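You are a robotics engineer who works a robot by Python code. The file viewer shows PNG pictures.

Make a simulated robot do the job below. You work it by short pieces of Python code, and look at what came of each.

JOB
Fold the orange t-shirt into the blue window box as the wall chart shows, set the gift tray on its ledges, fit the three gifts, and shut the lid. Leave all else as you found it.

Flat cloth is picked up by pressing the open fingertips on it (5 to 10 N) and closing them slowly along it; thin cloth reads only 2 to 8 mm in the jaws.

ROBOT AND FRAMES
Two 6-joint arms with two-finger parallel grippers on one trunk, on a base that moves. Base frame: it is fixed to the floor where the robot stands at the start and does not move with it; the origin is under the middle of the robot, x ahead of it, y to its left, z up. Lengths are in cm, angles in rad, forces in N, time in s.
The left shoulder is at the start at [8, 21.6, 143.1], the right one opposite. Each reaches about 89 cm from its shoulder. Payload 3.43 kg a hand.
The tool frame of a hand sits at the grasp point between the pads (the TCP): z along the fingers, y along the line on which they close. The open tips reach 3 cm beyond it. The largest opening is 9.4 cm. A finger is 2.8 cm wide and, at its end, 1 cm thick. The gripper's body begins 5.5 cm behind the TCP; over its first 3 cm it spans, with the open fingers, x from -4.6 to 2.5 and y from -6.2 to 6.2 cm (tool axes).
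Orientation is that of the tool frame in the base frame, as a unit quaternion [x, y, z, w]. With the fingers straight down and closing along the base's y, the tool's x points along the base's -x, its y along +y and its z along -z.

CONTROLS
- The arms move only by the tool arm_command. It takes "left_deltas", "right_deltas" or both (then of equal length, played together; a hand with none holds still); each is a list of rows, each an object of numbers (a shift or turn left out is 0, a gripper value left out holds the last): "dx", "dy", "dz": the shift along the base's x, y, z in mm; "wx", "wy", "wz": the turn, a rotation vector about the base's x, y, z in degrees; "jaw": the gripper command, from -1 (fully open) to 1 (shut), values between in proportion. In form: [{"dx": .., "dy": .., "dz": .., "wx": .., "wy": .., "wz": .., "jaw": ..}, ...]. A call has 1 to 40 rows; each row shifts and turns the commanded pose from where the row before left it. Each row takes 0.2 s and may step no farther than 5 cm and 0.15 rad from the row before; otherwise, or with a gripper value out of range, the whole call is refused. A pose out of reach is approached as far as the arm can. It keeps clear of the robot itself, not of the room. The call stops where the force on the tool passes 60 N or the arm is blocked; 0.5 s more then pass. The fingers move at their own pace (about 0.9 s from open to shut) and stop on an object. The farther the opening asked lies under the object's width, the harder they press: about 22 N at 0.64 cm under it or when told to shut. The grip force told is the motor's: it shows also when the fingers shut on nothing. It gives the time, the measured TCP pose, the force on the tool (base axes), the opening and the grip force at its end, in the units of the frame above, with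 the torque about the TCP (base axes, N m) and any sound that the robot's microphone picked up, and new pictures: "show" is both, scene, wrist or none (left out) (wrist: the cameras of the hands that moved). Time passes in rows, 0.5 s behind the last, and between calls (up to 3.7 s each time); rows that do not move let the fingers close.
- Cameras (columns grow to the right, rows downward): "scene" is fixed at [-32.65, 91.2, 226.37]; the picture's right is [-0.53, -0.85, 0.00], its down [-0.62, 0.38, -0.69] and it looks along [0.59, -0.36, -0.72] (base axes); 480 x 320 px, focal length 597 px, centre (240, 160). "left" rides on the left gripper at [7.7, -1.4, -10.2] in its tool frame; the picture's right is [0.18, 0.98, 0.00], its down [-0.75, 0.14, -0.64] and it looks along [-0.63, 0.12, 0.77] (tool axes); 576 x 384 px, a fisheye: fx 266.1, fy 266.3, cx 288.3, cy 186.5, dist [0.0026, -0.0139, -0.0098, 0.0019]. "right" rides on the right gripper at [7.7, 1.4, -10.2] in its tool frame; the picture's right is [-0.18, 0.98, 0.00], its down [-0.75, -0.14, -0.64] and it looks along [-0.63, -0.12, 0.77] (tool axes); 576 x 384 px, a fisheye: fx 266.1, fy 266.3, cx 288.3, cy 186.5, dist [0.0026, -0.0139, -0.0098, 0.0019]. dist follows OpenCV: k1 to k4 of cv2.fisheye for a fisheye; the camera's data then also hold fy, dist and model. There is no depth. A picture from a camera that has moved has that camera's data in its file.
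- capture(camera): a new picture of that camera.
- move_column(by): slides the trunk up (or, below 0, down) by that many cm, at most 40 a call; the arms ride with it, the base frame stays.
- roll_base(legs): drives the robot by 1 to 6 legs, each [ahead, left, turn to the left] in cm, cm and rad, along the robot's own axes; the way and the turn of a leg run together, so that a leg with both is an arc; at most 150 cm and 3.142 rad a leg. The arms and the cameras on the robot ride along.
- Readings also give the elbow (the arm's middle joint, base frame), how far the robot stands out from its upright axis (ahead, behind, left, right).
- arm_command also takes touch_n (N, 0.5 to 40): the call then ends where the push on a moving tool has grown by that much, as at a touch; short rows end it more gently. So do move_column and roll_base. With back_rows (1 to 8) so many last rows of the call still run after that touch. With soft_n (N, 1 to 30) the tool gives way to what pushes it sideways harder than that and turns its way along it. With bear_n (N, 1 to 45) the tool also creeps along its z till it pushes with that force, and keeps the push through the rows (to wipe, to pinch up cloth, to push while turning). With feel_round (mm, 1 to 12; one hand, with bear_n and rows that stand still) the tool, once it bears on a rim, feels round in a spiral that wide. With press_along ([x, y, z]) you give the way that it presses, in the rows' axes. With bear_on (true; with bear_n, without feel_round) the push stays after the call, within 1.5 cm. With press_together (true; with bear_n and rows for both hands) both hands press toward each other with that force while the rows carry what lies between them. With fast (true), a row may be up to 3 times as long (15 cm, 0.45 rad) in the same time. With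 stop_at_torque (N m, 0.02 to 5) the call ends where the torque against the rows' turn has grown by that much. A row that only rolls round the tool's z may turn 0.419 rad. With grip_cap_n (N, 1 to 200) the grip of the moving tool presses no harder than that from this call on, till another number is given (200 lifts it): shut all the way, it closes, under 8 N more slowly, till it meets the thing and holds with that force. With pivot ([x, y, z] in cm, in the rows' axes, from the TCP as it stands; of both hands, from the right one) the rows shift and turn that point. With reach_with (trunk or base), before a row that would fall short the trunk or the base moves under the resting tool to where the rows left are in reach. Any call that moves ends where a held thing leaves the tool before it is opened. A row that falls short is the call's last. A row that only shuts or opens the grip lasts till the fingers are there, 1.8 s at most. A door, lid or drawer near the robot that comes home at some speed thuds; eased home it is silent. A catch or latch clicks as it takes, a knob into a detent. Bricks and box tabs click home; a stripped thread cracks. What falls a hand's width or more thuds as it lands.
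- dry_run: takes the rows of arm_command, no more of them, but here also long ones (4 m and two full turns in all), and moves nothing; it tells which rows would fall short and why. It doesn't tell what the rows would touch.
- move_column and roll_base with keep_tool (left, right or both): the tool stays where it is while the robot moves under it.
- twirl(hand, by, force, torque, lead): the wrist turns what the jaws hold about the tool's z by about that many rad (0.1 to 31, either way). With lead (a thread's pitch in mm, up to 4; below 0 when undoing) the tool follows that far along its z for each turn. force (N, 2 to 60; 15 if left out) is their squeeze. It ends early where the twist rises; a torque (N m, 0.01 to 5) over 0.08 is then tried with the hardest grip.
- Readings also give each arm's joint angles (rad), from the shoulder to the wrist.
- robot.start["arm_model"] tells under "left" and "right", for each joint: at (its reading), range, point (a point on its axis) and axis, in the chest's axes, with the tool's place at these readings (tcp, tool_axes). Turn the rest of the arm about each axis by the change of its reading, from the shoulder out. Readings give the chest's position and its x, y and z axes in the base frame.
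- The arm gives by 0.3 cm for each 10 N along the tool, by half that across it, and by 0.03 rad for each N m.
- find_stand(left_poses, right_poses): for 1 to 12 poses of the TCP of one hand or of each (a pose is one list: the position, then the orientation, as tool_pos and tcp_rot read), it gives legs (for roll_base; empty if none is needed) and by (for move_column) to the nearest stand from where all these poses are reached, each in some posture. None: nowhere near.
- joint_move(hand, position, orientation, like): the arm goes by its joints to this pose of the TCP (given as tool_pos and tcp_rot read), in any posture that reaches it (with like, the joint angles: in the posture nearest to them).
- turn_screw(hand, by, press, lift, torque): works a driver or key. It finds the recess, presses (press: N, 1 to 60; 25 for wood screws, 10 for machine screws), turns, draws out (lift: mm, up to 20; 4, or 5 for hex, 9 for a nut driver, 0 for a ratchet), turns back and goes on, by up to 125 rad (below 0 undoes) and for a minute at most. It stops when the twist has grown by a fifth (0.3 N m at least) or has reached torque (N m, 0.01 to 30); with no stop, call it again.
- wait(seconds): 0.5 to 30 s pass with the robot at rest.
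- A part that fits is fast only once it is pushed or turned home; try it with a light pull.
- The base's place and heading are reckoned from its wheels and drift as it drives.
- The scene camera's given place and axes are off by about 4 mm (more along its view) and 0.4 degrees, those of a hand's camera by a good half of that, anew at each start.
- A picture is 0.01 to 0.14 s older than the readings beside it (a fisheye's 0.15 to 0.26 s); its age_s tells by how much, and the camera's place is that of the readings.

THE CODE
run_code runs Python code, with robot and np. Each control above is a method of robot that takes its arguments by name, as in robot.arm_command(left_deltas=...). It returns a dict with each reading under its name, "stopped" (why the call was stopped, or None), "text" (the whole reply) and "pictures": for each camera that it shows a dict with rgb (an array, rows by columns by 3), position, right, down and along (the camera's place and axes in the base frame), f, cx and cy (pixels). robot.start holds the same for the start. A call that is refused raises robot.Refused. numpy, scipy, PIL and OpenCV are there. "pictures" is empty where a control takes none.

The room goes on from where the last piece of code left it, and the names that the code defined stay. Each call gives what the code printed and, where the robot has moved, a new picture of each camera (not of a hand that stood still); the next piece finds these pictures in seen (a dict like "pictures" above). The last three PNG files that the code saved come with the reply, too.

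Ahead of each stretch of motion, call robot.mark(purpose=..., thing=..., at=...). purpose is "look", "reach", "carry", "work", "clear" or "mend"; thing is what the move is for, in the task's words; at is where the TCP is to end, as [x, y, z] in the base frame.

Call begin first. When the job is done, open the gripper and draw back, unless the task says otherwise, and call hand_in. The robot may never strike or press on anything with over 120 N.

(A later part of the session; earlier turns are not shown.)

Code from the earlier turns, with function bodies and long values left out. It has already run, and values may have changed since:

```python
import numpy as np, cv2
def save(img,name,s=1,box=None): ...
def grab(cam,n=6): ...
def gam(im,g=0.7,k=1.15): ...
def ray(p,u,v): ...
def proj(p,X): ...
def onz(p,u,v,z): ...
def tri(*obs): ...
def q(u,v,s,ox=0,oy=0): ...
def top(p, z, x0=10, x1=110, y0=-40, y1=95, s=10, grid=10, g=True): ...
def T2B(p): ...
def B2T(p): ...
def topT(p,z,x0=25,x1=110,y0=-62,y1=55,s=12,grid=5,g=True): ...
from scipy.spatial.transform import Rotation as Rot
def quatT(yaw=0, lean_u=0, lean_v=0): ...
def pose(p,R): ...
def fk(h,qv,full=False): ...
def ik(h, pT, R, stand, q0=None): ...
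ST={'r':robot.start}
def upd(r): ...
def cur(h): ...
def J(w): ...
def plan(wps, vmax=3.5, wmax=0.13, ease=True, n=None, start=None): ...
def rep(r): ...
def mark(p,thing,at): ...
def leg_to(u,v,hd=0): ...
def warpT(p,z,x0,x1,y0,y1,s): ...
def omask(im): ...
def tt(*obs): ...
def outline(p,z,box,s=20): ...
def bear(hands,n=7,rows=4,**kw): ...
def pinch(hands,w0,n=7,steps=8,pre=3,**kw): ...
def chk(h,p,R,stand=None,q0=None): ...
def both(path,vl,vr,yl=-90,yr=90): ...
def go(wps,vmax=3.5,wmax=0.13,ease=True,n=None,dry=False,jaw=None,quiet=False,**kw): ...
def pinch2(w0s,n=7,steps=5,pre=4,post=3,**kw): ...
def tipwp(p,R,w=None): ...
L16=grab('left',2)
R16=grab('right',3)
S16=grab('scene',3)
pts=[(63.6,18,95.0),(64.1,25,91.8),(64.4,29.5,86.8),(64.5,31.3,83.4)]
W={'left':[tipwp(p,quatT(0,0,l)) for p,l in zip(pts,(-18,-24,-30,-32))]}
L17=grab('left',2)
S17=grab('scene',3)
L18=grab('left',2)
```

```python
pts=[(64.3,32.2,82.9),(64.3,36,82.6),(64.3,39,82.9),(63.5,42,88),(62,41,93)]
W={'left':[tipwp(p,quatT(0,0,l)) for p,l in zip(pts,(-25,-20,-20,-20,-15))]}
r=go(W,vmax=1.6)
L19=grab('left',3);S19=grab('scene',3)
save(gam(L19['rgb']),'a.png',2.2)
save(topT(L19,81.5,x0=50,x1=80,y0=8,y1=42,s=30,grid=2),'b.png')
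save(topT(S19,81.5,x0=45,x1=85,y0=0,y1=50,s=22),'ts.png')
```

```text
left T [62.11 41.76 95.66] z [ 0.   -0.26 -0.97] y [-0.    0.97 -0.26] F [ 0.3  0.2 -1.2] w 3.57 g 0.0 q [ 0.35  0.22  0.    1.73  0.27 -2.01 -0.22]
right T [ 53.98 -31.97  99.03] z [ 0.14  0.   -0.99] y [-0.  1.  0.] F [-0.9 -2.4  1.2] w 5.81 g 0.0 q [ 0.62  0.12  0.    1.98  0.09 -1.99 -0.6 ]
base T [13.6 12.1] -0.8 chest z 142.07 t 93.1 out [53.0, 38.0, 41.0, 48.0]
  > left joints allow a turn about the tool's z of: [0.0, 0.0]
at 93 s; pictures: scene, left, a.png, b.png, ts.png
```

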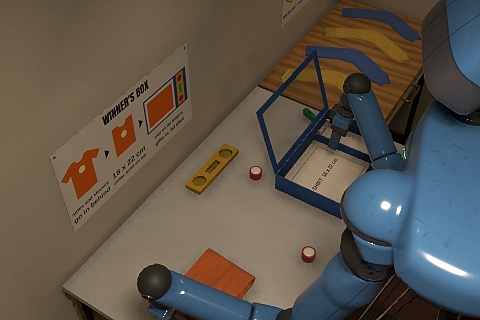

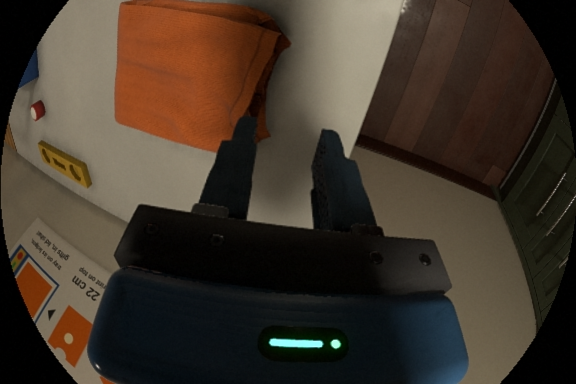

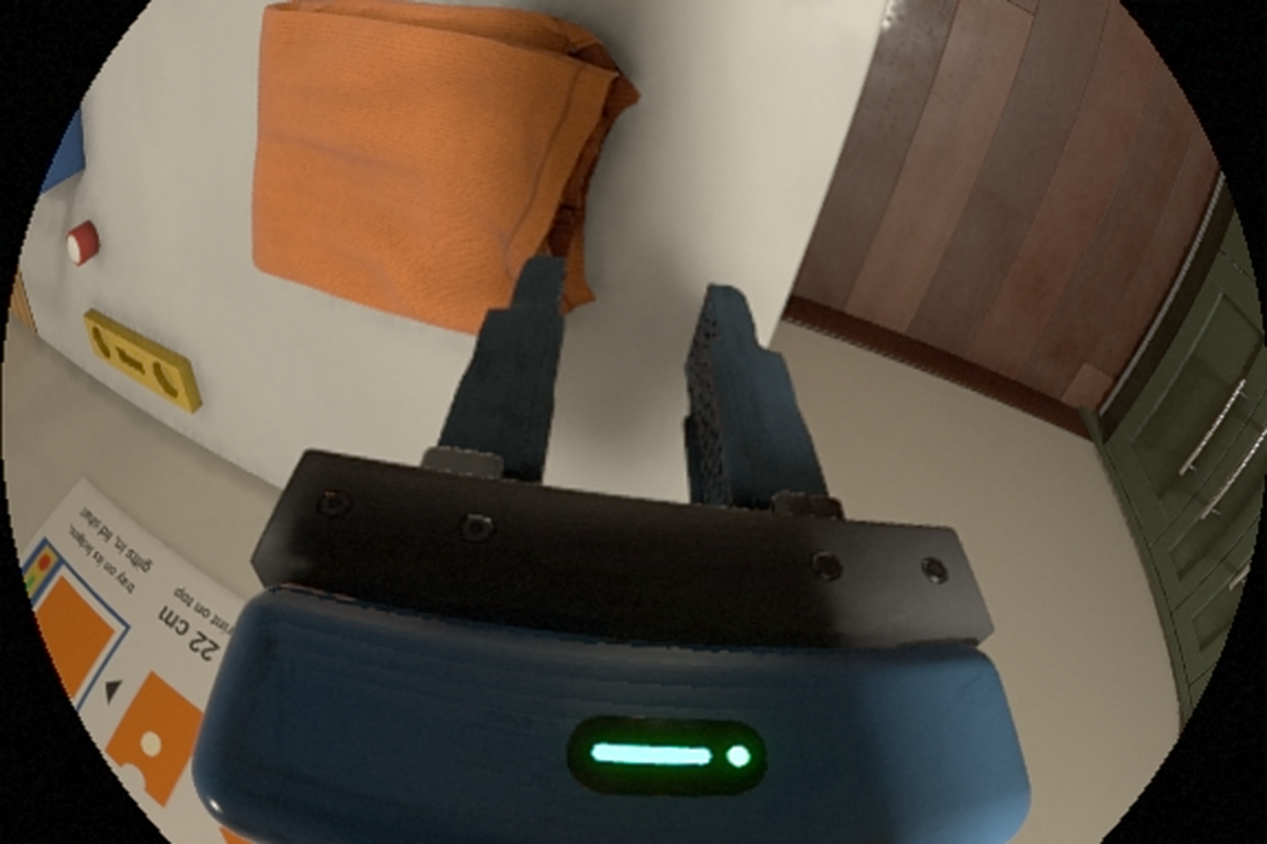

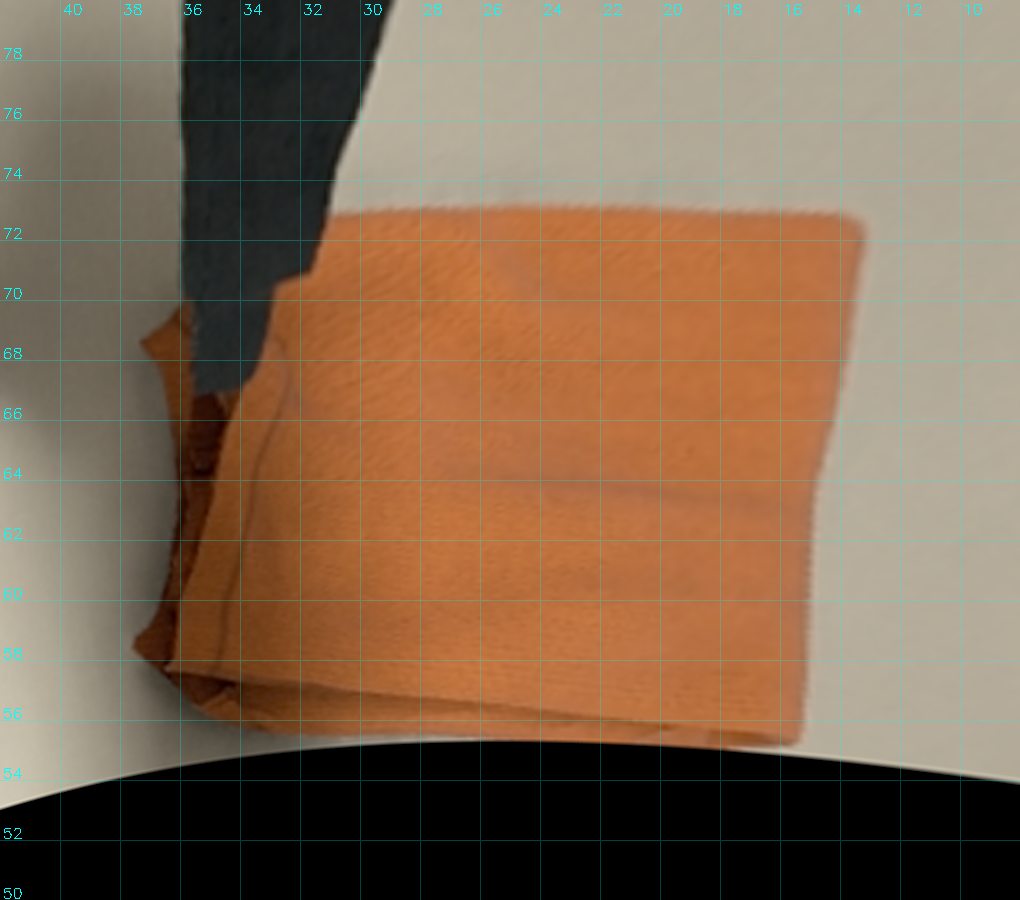

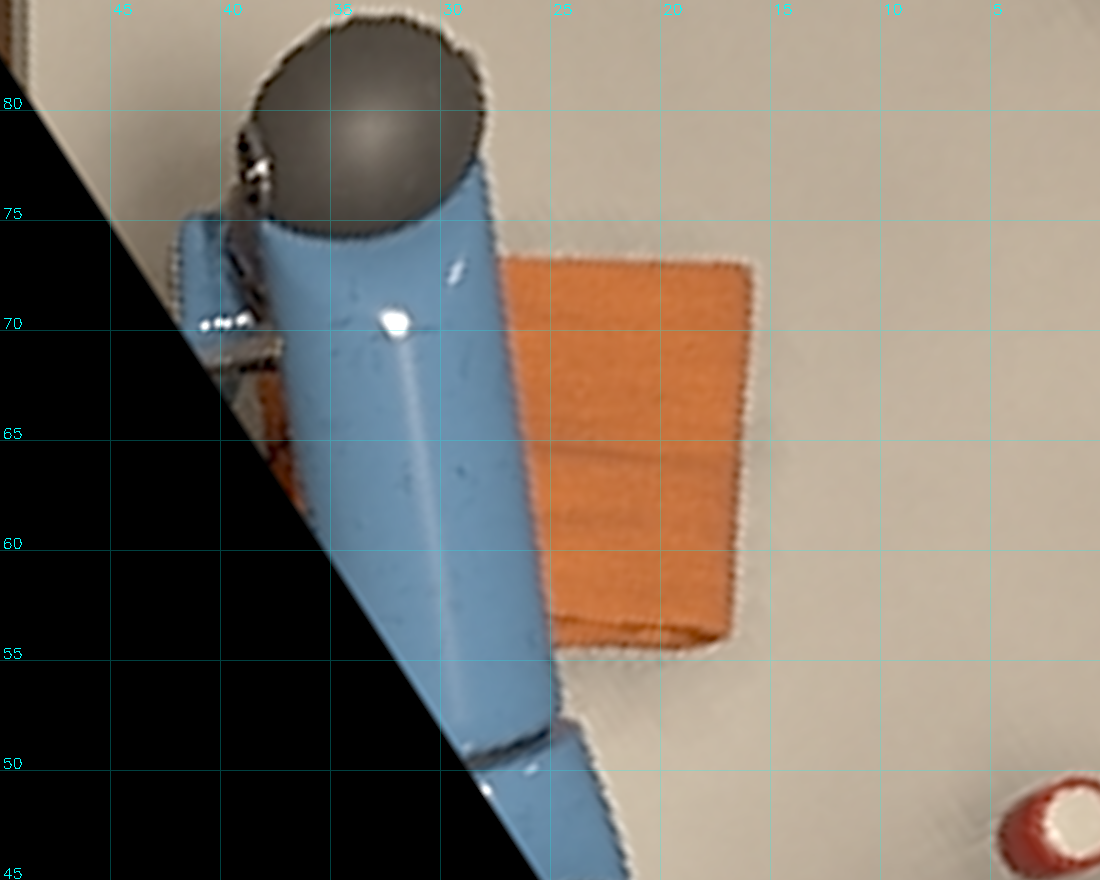

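```python
q0=ST['r']['right_joint angles']
for p,lu,lv,cz in (((63.8,17,83.5),0,5,142.1),((63,25,98),0,10,142.1),((63,25,107),0,10,150.7),((60,15,111),4,5,150.7),((56.5,-10,111),8,-15,150.7),((55.5,-25,111),7,-20,150.7),((55.4,-40,107),0,-15,150.7),((55.4,-35,97),0,0,150.7),((55.4,-24,85),0,-25,150.7)):
    chk('right',p,quatT(0,lu,lv),(13.6,12.1,-0.8,cz),q0)
W={'right':[([57,-12,98],quatT(0,8,0),5.5),([62,10,95],quatT(0,2,3),5.5),([63.8,17.2,90],quatT(0,0,5),5.5)],
   'left':[([58,45,96],quatT(0,6,-10),6),([54,48,96],quatT(0,10,-5),6),([52,49,96],quatT(0,10,0),6)]}
mark('reach','orange t-shirt',[63.8,17.2,83.6])
r=go(W,vmax=3.5)
R20=grab('right',3);S20=grab('scene',3)
save(gam(R20['rgb']),'a.png',2.2)
save(topT(R20,81.5,x0=50,x1=80,y0=8,y1=42,s=30,grid=2),'b.png')
```

```text
right [63.8 17.  83.5] [-0.54  0.41  0.    1.07  0.08 -1.44  0.52] 0.0 elbow [ 37.  -1. 110.] wrist [ 64.  15. 104.]
right [63 25 98] [-0.65  0.5   0.    1.38  0.14 -1.77  0.68] 0.0 elbow [ 38.   3. 112.] wrist [ 63.  21. 118.]
right [ 63  25 107] [-0.65  0.5   0.    1.39  0.14 -1.78  0.68] 0.0 elbow [ 38.   3. 121.] wrist [ 63.  21. 127.]
right [ 60  15 111] [-0.56  0.31  0.    1.81  0.04 -2.01  0.57] 0.57 elbow [ 34.  -2. 117.] wrist [ 59.  13. 131.]
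right [ 56.5 -10.  111. ] [-0.16  0.    0.    2.17 -0.31 -2.01 -0.04] 1.62 elbow [ 25.  -9. 114.] wrist [ 53.  -5. 129.]
right [ 55.5 -25.  111. ] [ 0.25  0.03  0.    2.16 -0.33 -1.96 -0.44] 0.0 elbow [ 26. -11. 115.] wrist [ 53. -18. 130.]
right [ 55.4 -40.  107. ] [ 0.62  0.24  0.    1.78 -0.22 -1.85 -0.71] 0.0 elbow [ 31. -17. 116.] wrist [ 55. -35. 127.]
right [ 55.4 -35.   97. ] [ 0.63  0.19  0.    1.54 -0.   -1.74 -0.64] 0.0 elbow [ 30. -16. 116.] wrist [ 55. -35. 117.]
right [ 55.4 -24.   85. ] [ 0.15  0.02  0.    1.31 -0.45 -1.29 -0.05] 0.0 elbow [ 26. -10. 115.] wrist [ 55. -15. 104.]
left T [51.9  49.06 96.23] z [ 0.17  0.   -0.99] y [-0.  1. -0.] F [ 1.6  1.9 -2.3] w 5.97 g 0.0 q [ 0.55 -0.08  0.    2.12  0.09 -1.89 -0.5 ]
right T [63.82 17.27 89.99] z [-0.    0.08 -1.  ] y [0.   1.   0.08] F [ 0.5 -4.2 -0.2] w 5.55 g 0.2 q [-0.56  0.4   0.    1.29  0.07 -1.66  0.55]
base T [13.6 12.1] -0.8 chest z 142.07 t 96.9 out [55.0, 38.0, 43.0, 36.0]
  > left joints allow a turn about the tool's z of: [2.443, -3.491]
  > right joints allow a turn about the tool's z of: [2.443, -3.491]
at 97 s; pictures: scene, right, left, a.png, b.png
```

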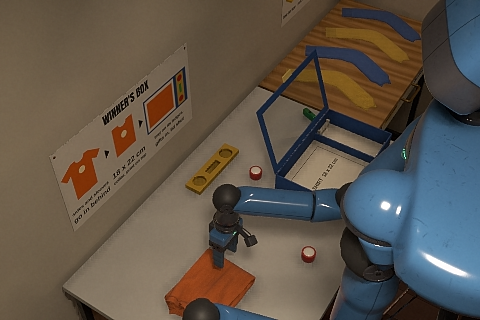

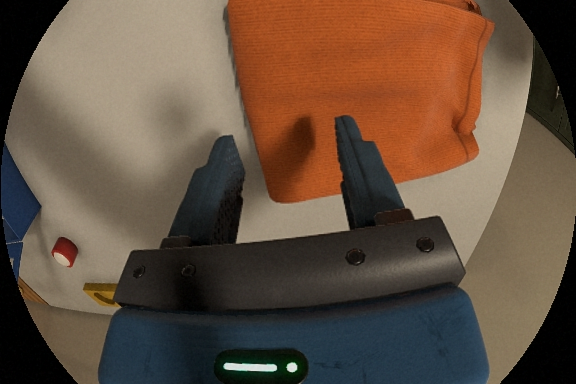

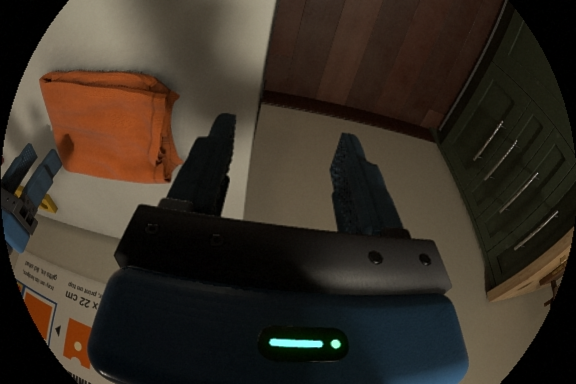

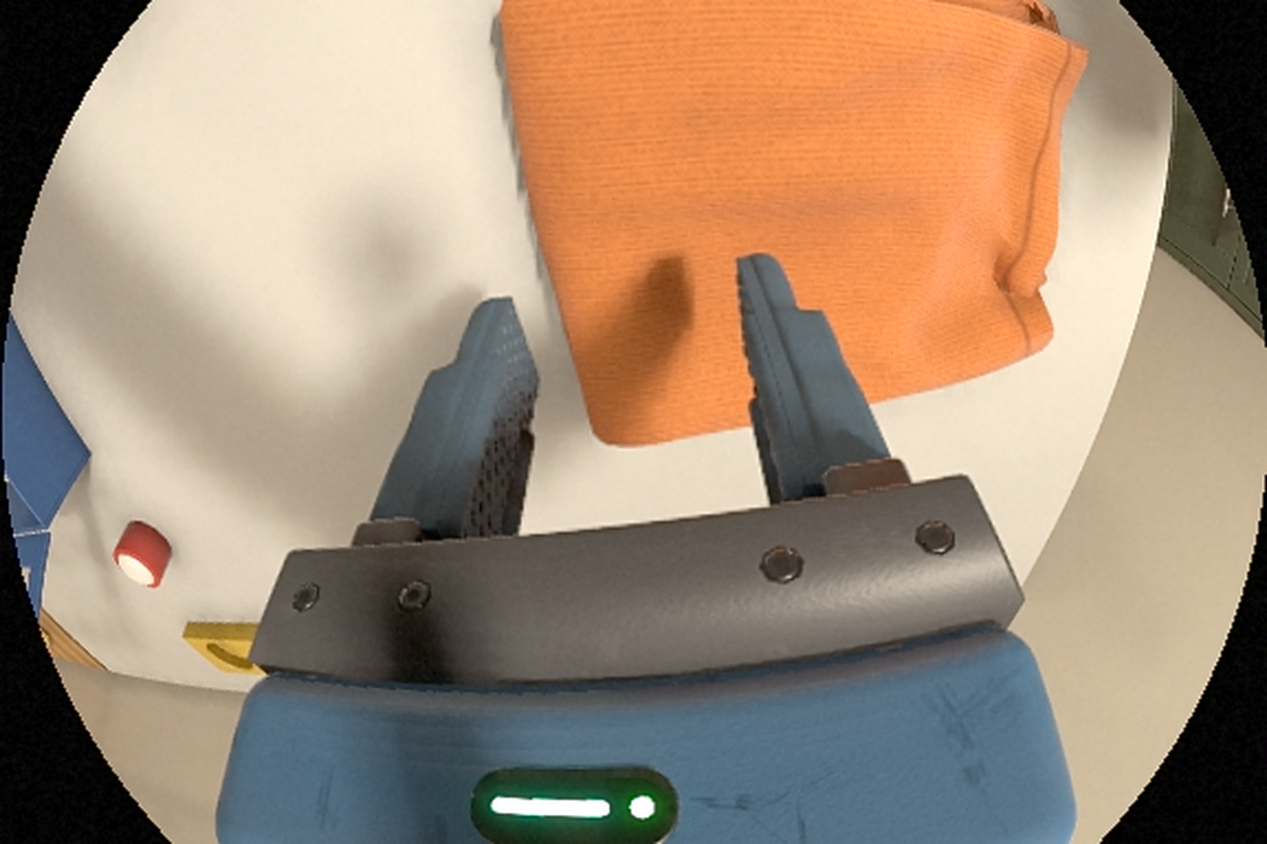

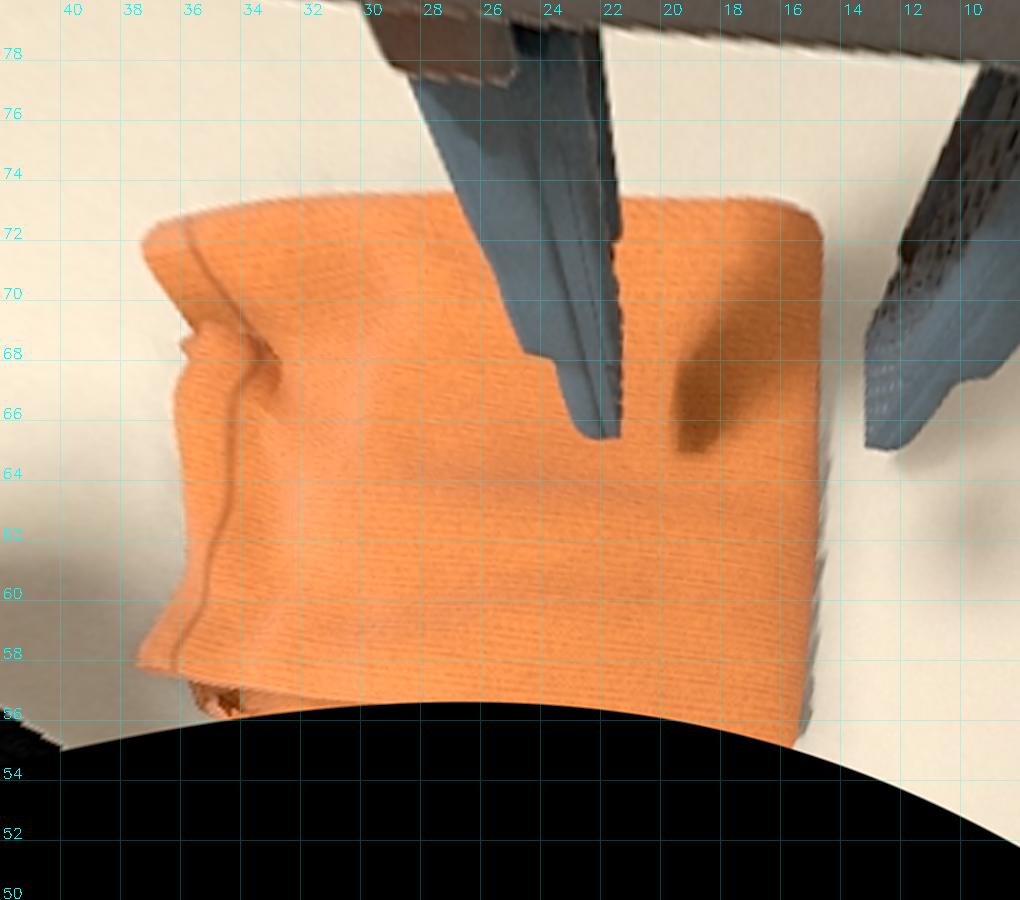

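```python
r=go({'right':[([63.9,16.85,84.0],quatT(-1,0,5),5.5)]},vmax=1.8,quiet=True)
mark('work','orange t-shirt',[63.9,16.85,83.5])
r=pinch2({'right':5.5},n=7,steps=6,post=1)
R21=grab('right',3);L21=grab('left',3);S21=grab('scene',3)
save(gam(R21['rgb']),'a.png',2.2)
save(gam(L21['rgb'][40:230,0:220]),'b.png',5)
save(gam(S21['rgb']),'s.png',7,(150,200,290,320))
```

```text
left T [51.84 49.07 96.27] z [ 0.17  0.   -0.99] y [-0.  1. -0.] F [ 1.3  1.7 -2.3] w 5.97 g 0.1 q [ 0.55 -0.08  0.    2.12  0.09 -1.89 -0.5 ]
right T [63.93 16.94 83.83] z [ 0.01  0.1  -1.  ] y [0.01 1.   0.1 ] F [-0.  -1.2  7.7] w 0.87 g 22.0 q [-0.55  0.41  0.    1.08  0.08 -1.44  0.53]
base T [13.6 12.1] -0.8 chest z 142.07 t 102.3 out [55.0, 38.0, 43.0, 36.0]
  > right joints allow a turn about the tool's z of: [2.443, -3.491]
at 107 s; pictures: scene, right, a.png, b.png, s.png
```

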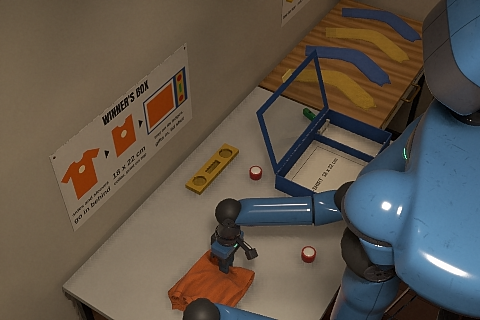

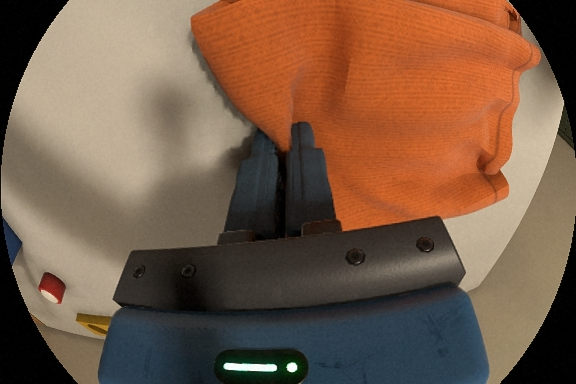

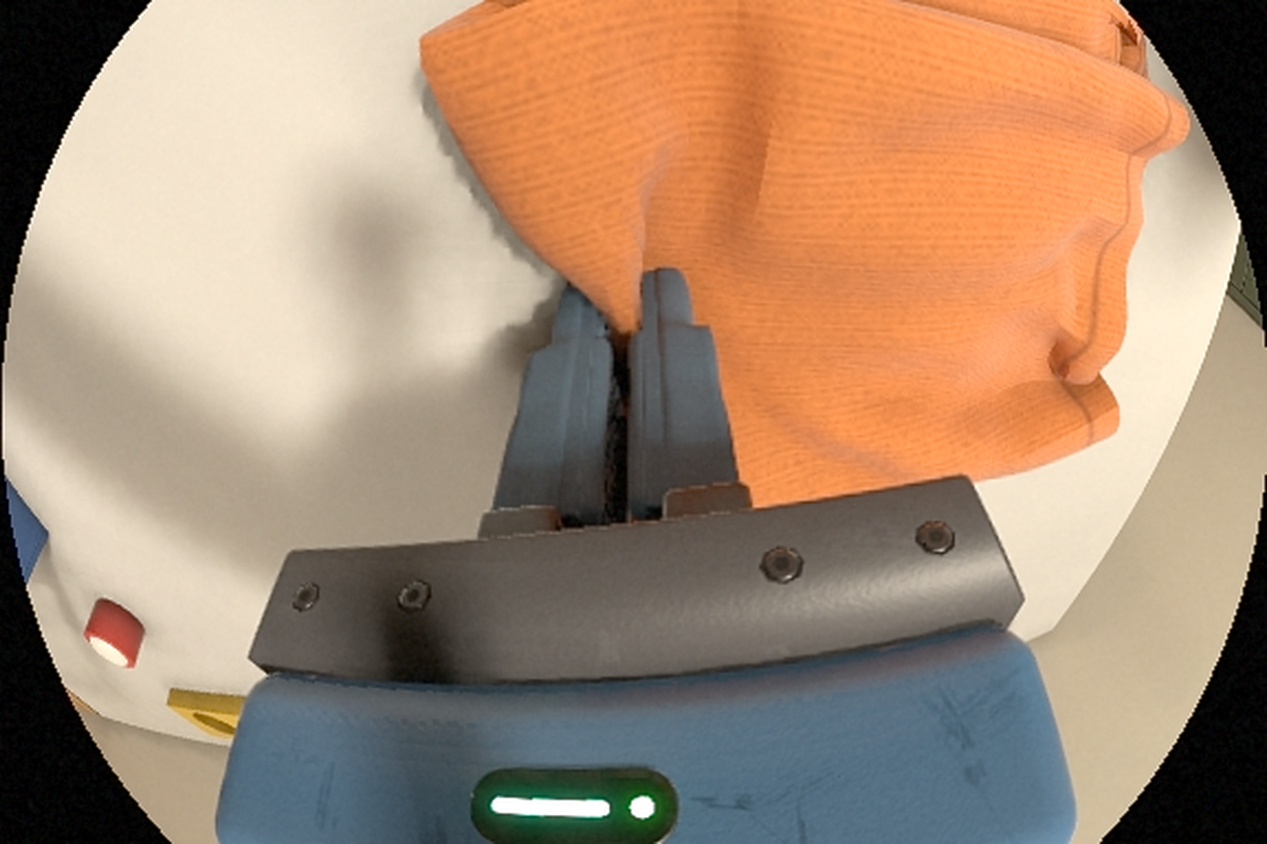

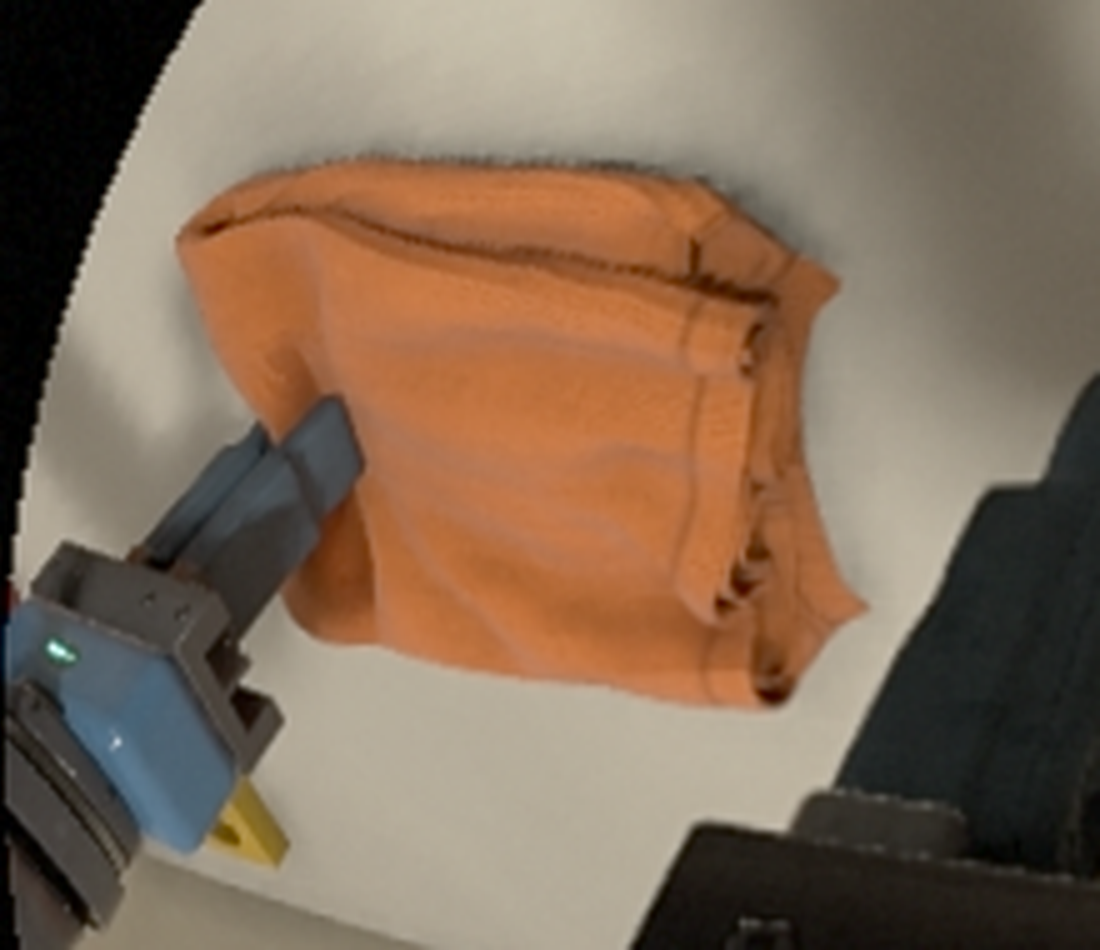

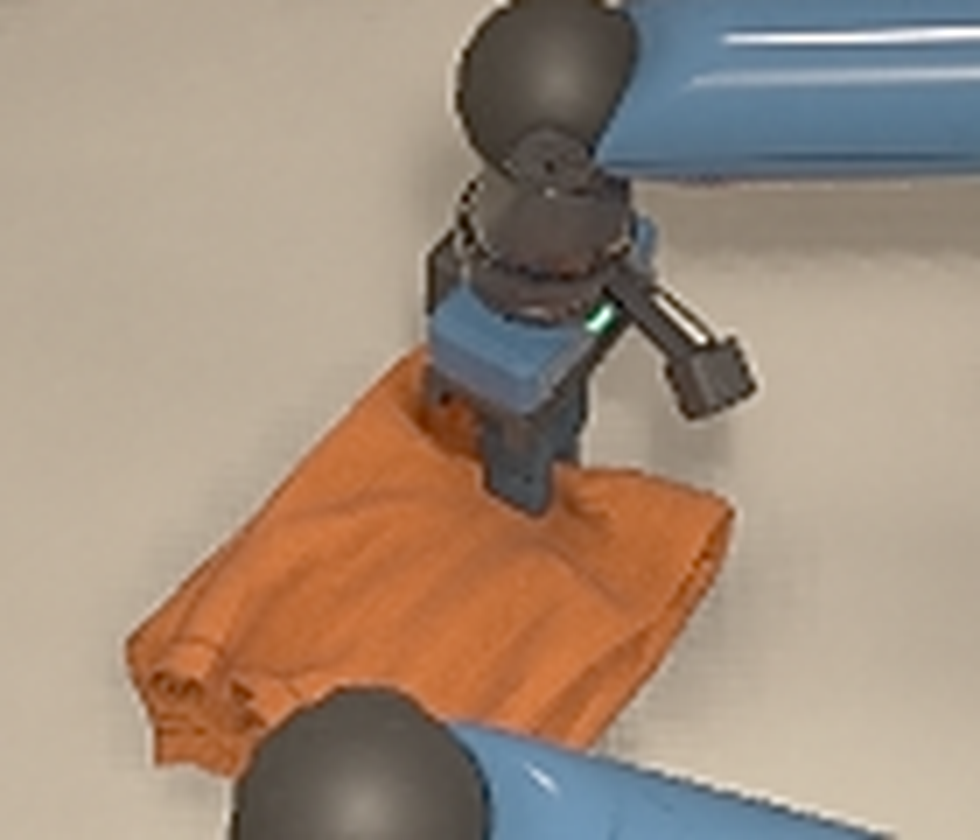

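```python
pts=[(63.9,18.5,86),(63.7,22,93),(63.3,25,99)]
W={'right':[tipwp(p,quatT(-1,0,l)) for p,l in zip(pts,(8,12,12))]}
mark('carry','orange t-shirt',[55.4,-23,85])
r=go(W,vmax=2,jaw=1.0)
La=grab('left',1);Sa=grab('scene',1)
r=upd(robot.move_column(by=8.5));rep(r)
R22=grab('right',2);L22=grab('left',2);S22=grab('scene',2)
save(gam(R22['rgb']),'a.png',2.2)
save(np.hstack([gam(La['rgb'][40:280,0:220]),gam(L22['rgb'][40:280,0:220])]),'b.png',3.5)
save(np.hstack([gam(Sa['rgb'][170:320,130:290]),gam(S22['rgb'][170:320,130:290])]),'s.png',5)
```

```text
left T [51.91 49.07 96.24] z [ 0.17  0.   -0.99] y [-0.  1. -0.] F [-0.1  1.2 -1.4] w 5.97 g 0.2 q [ 0.55 -0.08  0.    2.12  0.09 -1.89 -0.5 ]
right T [ 63.2   24.3  101.55] z [-0.01  0.2  -0.98] y [0.02 0.98 0.2 ] F [ 1.3 -1.8 -2.1] w 0.84 g 20.7 q [-0.64  0.52  0.    1.47  0.17 -1.87  0.7 ]
base T [13.6 12.1] -0.8 chest z 142.07 t 110.7 out [55.0, 38.0, 43.0, 36.0]
  > right joints allow a turn about the tool's z of: [2.269, -3.665]
left T [ 51.89  49.03 104.69] z [ 0.17  0.   -0.99] y [-0.  1. -0.] F [-0.1  1.4  0.3] w 5.97 g 0.0 q [ 0.55 -0.08  0.    2.11  0.09 -1.89 -0.5 ]
right T [ 63.25  24.24 110.01] z [-0.01  0.2  -0.98] y [0.02 0.98 0.2 ] F [ 1.7 -1.3 -1.6] w 0.84 g 21.2 q [-0.64  0.52  0.    1.46  0.17 -1.87  0.7 ]
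base T [13.6 12.1] -0.8 chest z 150.57 t 113.5 out [55.0, 38.0, 43.0, 36.0]
at 115 s; pictures: scene, right, left, a.png, b.png, s.png
```

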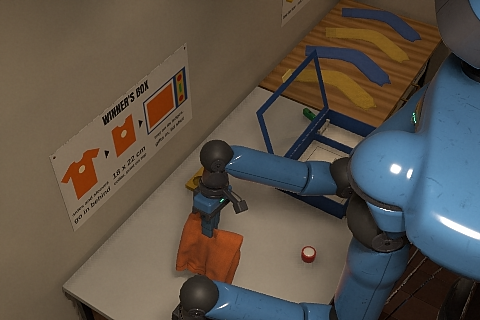

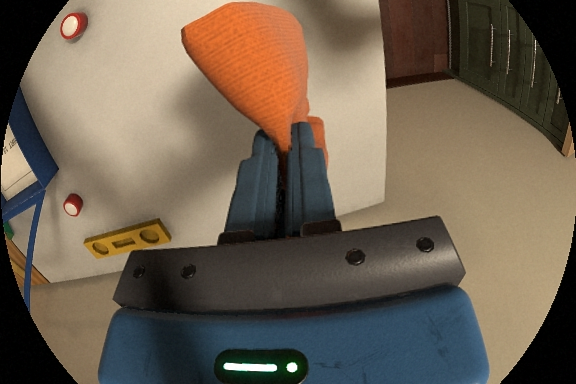

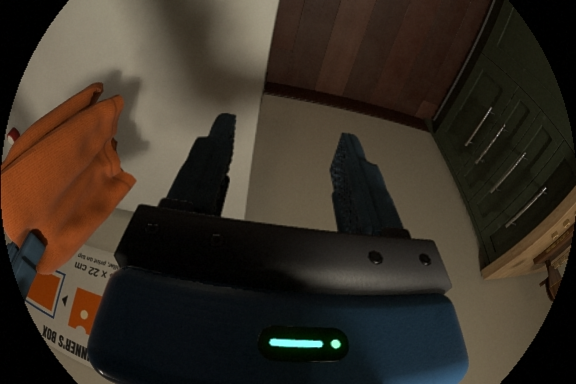

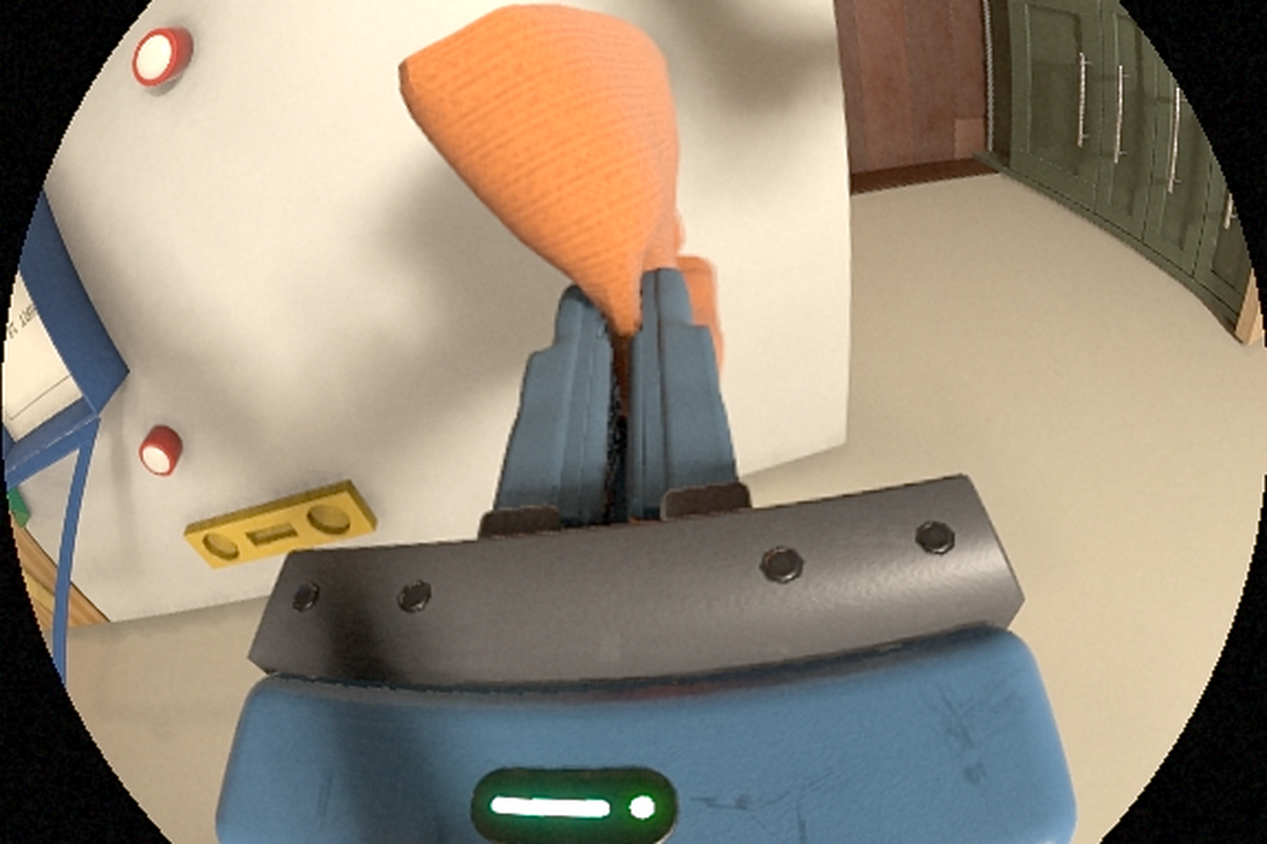

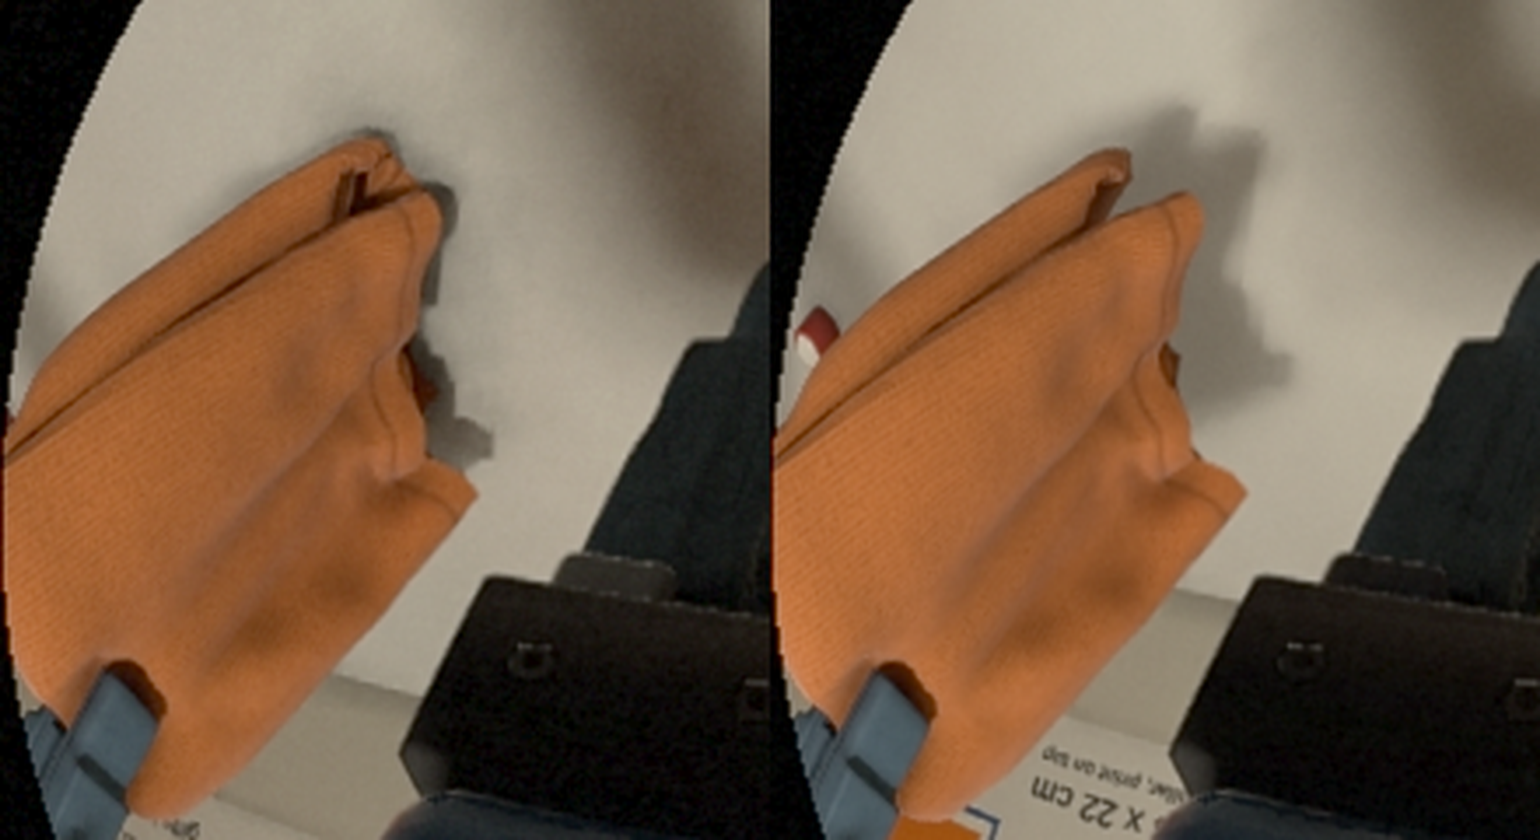

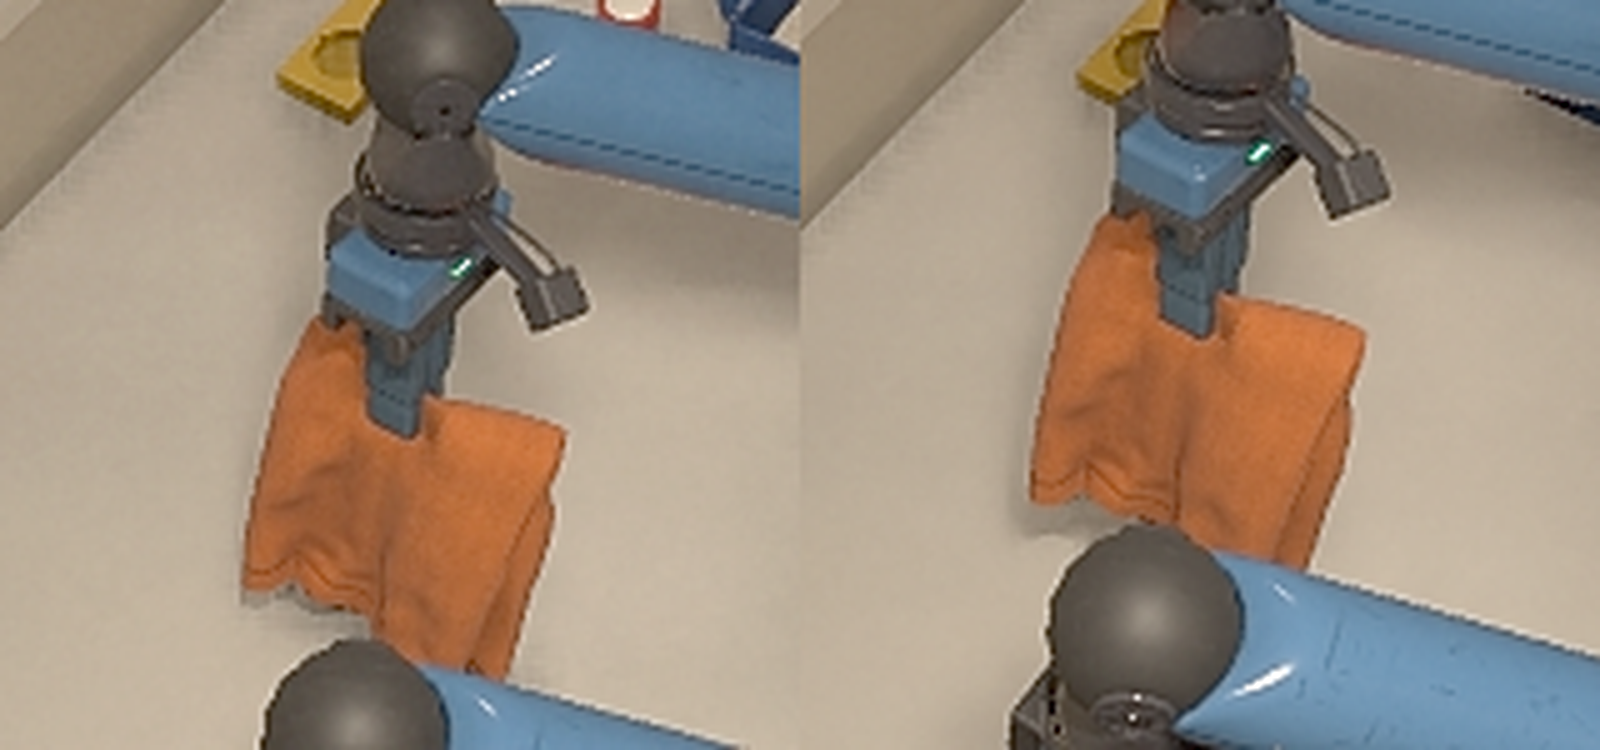

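```python
X,e=tri((L22,*q(1247-770,492,3.5,0,40)),(S22,*q(1032-800,500,5,130,170)));print('hem far',B2T(X),e)
X,e=tri((La,*q(478,494,3.5,0,40)),(Sa,*q(243,588,5,130,170)));print('hem far a',B2T(X),e)
X,e=tri((L22,*q(1198-770,478,3.5,0,40)),(S22,*q(1085-800,480,5,130,170)));print('hem notch',B2T(X),e)
for z in (80.3,81,82,83): print(z,'collar near',B2T(onz(La,*q(385,143,3.5,0,40),z)),'hem near',B2T(onz(La,*q(437,200,3.5,0,40),z)))
X,e=tri((R22,*q(402,70,2.2)),(S22,*q(1365-800,335,5,130,170)));print('fold near corner',B2T(X),e)
STAND=(13.6,12.1,-0.8,150.57)
W={'right':[([59.5,8,110.8],quatT(-1,7,3)),([56.3,-10,110.8],quatT(0,12,-12)),([55.3,-25,110.8],quatT(0,7,-18)),([55.4,-38,109],quatT(0,0,-15))]}
go(W,vmax=2.5,dry=True)
```

```text
hem far [71.4  31.05 91.52] [0.81, 0.81]
hem far a [71.24 31.27 83.22] [0.84, 0.84]
hem notch [69.17 29.64 93.  ] [0.45, 0.45]
80.3 collar near [56.91 28.16 80.3 ] hem near [59.18 29.99 80.3 ]
81 collar near [56.5  28.72 81.  ] hem near [58.71 30.49 81.  ]
82 collar near [55.93 29.51 82.  ] hem near [58.05 31.2  82.  ]
83 collar near [55.36 30.29 83.  ] hem near [57.38 31.92 83.  ]
fold near corner [ 56.18  21.77 106.45] [0.81, 0.81]
28 rows right hand would fall short: row 6, 7, 8, 9, 10, 11, 13, 17, 19, 21, 23 (row 6: joint 5 at its end (1 is at the shoulder); short by 1.0 cm and 0.017 rad; another posture of the arm reaches the last pose; with reach_with the robot looks for a place from which the rows are in reach)
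at 115 s; pictures: scene
```

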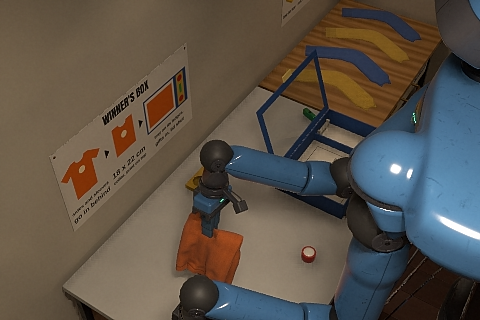

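```python
q0=ST['r']['right_joint angles']
def zmax(u,v,lu,lv,yaw=0):
    lo,hi=95,120
    for i in range(7):
        z=(lo+hi)/2; qq,e=ik('right',[u,v,z],quatT(yaw,lu,lv),STAND,q0)
        if e<0.01 and qq[5]>-1.975: lo=z
        else: hi=z
    return round(lo,1)
for v in (15,5,-5,-10,-15,-22,-30,-38):
    print(v,[(lv,zmax(55.5,v,3,lv)) for lv in (10,0,-15,-25,-35,-45)])
```

```text
15 [(10, 108.7), (0, 105.7), (-15, 101.8), (-25, 99.9), (-35, 98.3), (-45, 97.3)]
5 [(10, 106.7), (0, 104.6), (-15, 101.8), (-25, 99.9), (-35, 98.1), (-45, 96.8)]
-5 [(10, 105.2), (0, 104.4), (-15, 103.4), (-25, 102.4), (-35, 101.6), (-45, 100.5)]
-10 [(10, 104.4), (0, 104.4), (-15, 104.4), (-25, 104.4), (-35, 104.4), (-45, 104.0)]
-15 [(10, 103.6), (0, 104.4), (-15, 105.7), (-25, 106.5), (-35, 107.3), (-45, 108.5)]
-22 [(10, 102.8), (0, 104.6), (-15, 107.3), (-25, 109.5), (-35, 111.8), (-45, 114.9)]
-30 [(10, 102.6), (0, 105.2), (-15, 109.3), (-25, 112.6), (-35, 116.3), (-45, 119.8)]
-38 [(10, 103.8), (0, 106.5), (-15, 111.4), (-25, 115.5), (-35, 119.8), (-45, 119.8)]
at 115 s; pictures: none, as the robot has not moved
```

```python
def quatL(yaw,lean):  # lean about the tool's x; fingers point toward direction (-90+yaw)
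    return Rot.from_euler('z',yaw,degrees=True)*quatT(0,0,-lean)
W={'right':[([59.5,11,107],quatL(22,2)),([55,0,108],quatL(50,28)),([53.5,-9,109.3],quatL(50,34)),([54,-20,109.3],quatL(32,28)),([55.3,-31,108.5],quatL(6,18)),([55.4,-37,106.5],quatL(0,10))]}
for p,R in W['right']: chk('right',p,R,STAND,q0)
go(W,vmax=2.6,dry=True)
```

```text
right [ 59.5  11.  107. ] [-0.52  0.27  0.    1.75 -0.04 -2.01  0.11] 0.68 elbow [ 33.  -3. 117.] wrist [ 59.  12. 127.]
right [ 55   0 108] [-0.55 -0.07  0.    2.14 -0.48 -1.86 -0.52] 0.0 elbow [ 22.  -9. 114.] wrist [ 48.   6. 126.]
right [ 53.5  -9.  109.3] [-0.34 -0.24  0.    2.3  -0.5  -1.71 -0.71] 0.0 elbow [ 17. -11. 114.] wrist [ 45.  -2. 126.]
right [ 54.  -20.  109.3] [ 0.07 -0.14  0.    2.25 -0.4  -1.79 -0.79] 0.0 elbow [ 20.  -9. 114.] wrist [ 49. -12. 127.]
right [ 55.3 -31.  108.5] [ 0.41  0.1   0.    2.   -0.29 -1.93 -0.66] 0.0 elbow [ 28. -13. 115.] wrist [ 55. -25. 128.]
right [ 55.4 -37.  106.5] [ 0.6   0.22  0.    1.81 -0.15 -1.92 -0.67] 0.0 elbow [ 31. -16. 116.] wrist [ 55. -33. 127.]
28 rows right hand would fall short: row 7 (row 7: joint 5 at its end (1 is at the shoulder); short by 2.4 cm and 0.105 rad; another posture of the arm reaches the last pose; with reach_with the robot looks for a place from which the rows are in reach)
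at 115 s; pictures: scene
```

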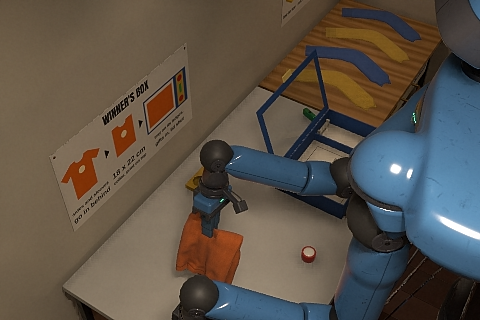

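```python
W={'right':[([62,14,107],quatL(35,3)),([56,1,108],quatL(52,28)),([53.5,-9,109.3],quatL(50,34)),([54,-20,109.3],quatL(32,29)),([55.3,-30,108.5],quatL(6,20)),([55.4,-36,106.5],quatL(0,12))]}
r=go(W,vmax=2.4,wmax=0.11,jaw=1.0)
R23=grab('right',2);S23=grab('scene',2)
save(gam(R23['rgb']),'a.png',2.2)
save(gam(S23['rgb']),'s.png',6,(230,50,410,230))
```

```text
left T [ 51.94  49.   104.76] z [ 0.17  0.   -0.99] y [-0.  1. -0.] F [-0.6  0.5  0. ] w 5.97 g 0.0 q [ 0.55 -0.08  0.    2.12  0.09 -1.89 -0.5 ]
right T [ 55.43 -35.98 106.58] z [ 0.   -0.21 -0.98] y [-0.    0.98 -0.21] F [ 0.8 -1.5 -1.3] w 0.8 g 20.0 q [ 0.55  0.19  0.    1.85 -0.18 -1.92 -0.65]
base T [13.6 12.1] -0.8 chest z 150.57 t 121.4 out [48.0, 38.0, 43.0, 51.0]
  > right joints allow a turn about the tool's z of: [3.665, -2.269]
at 123 s; pictures: scene, right, a.png, s.png
```

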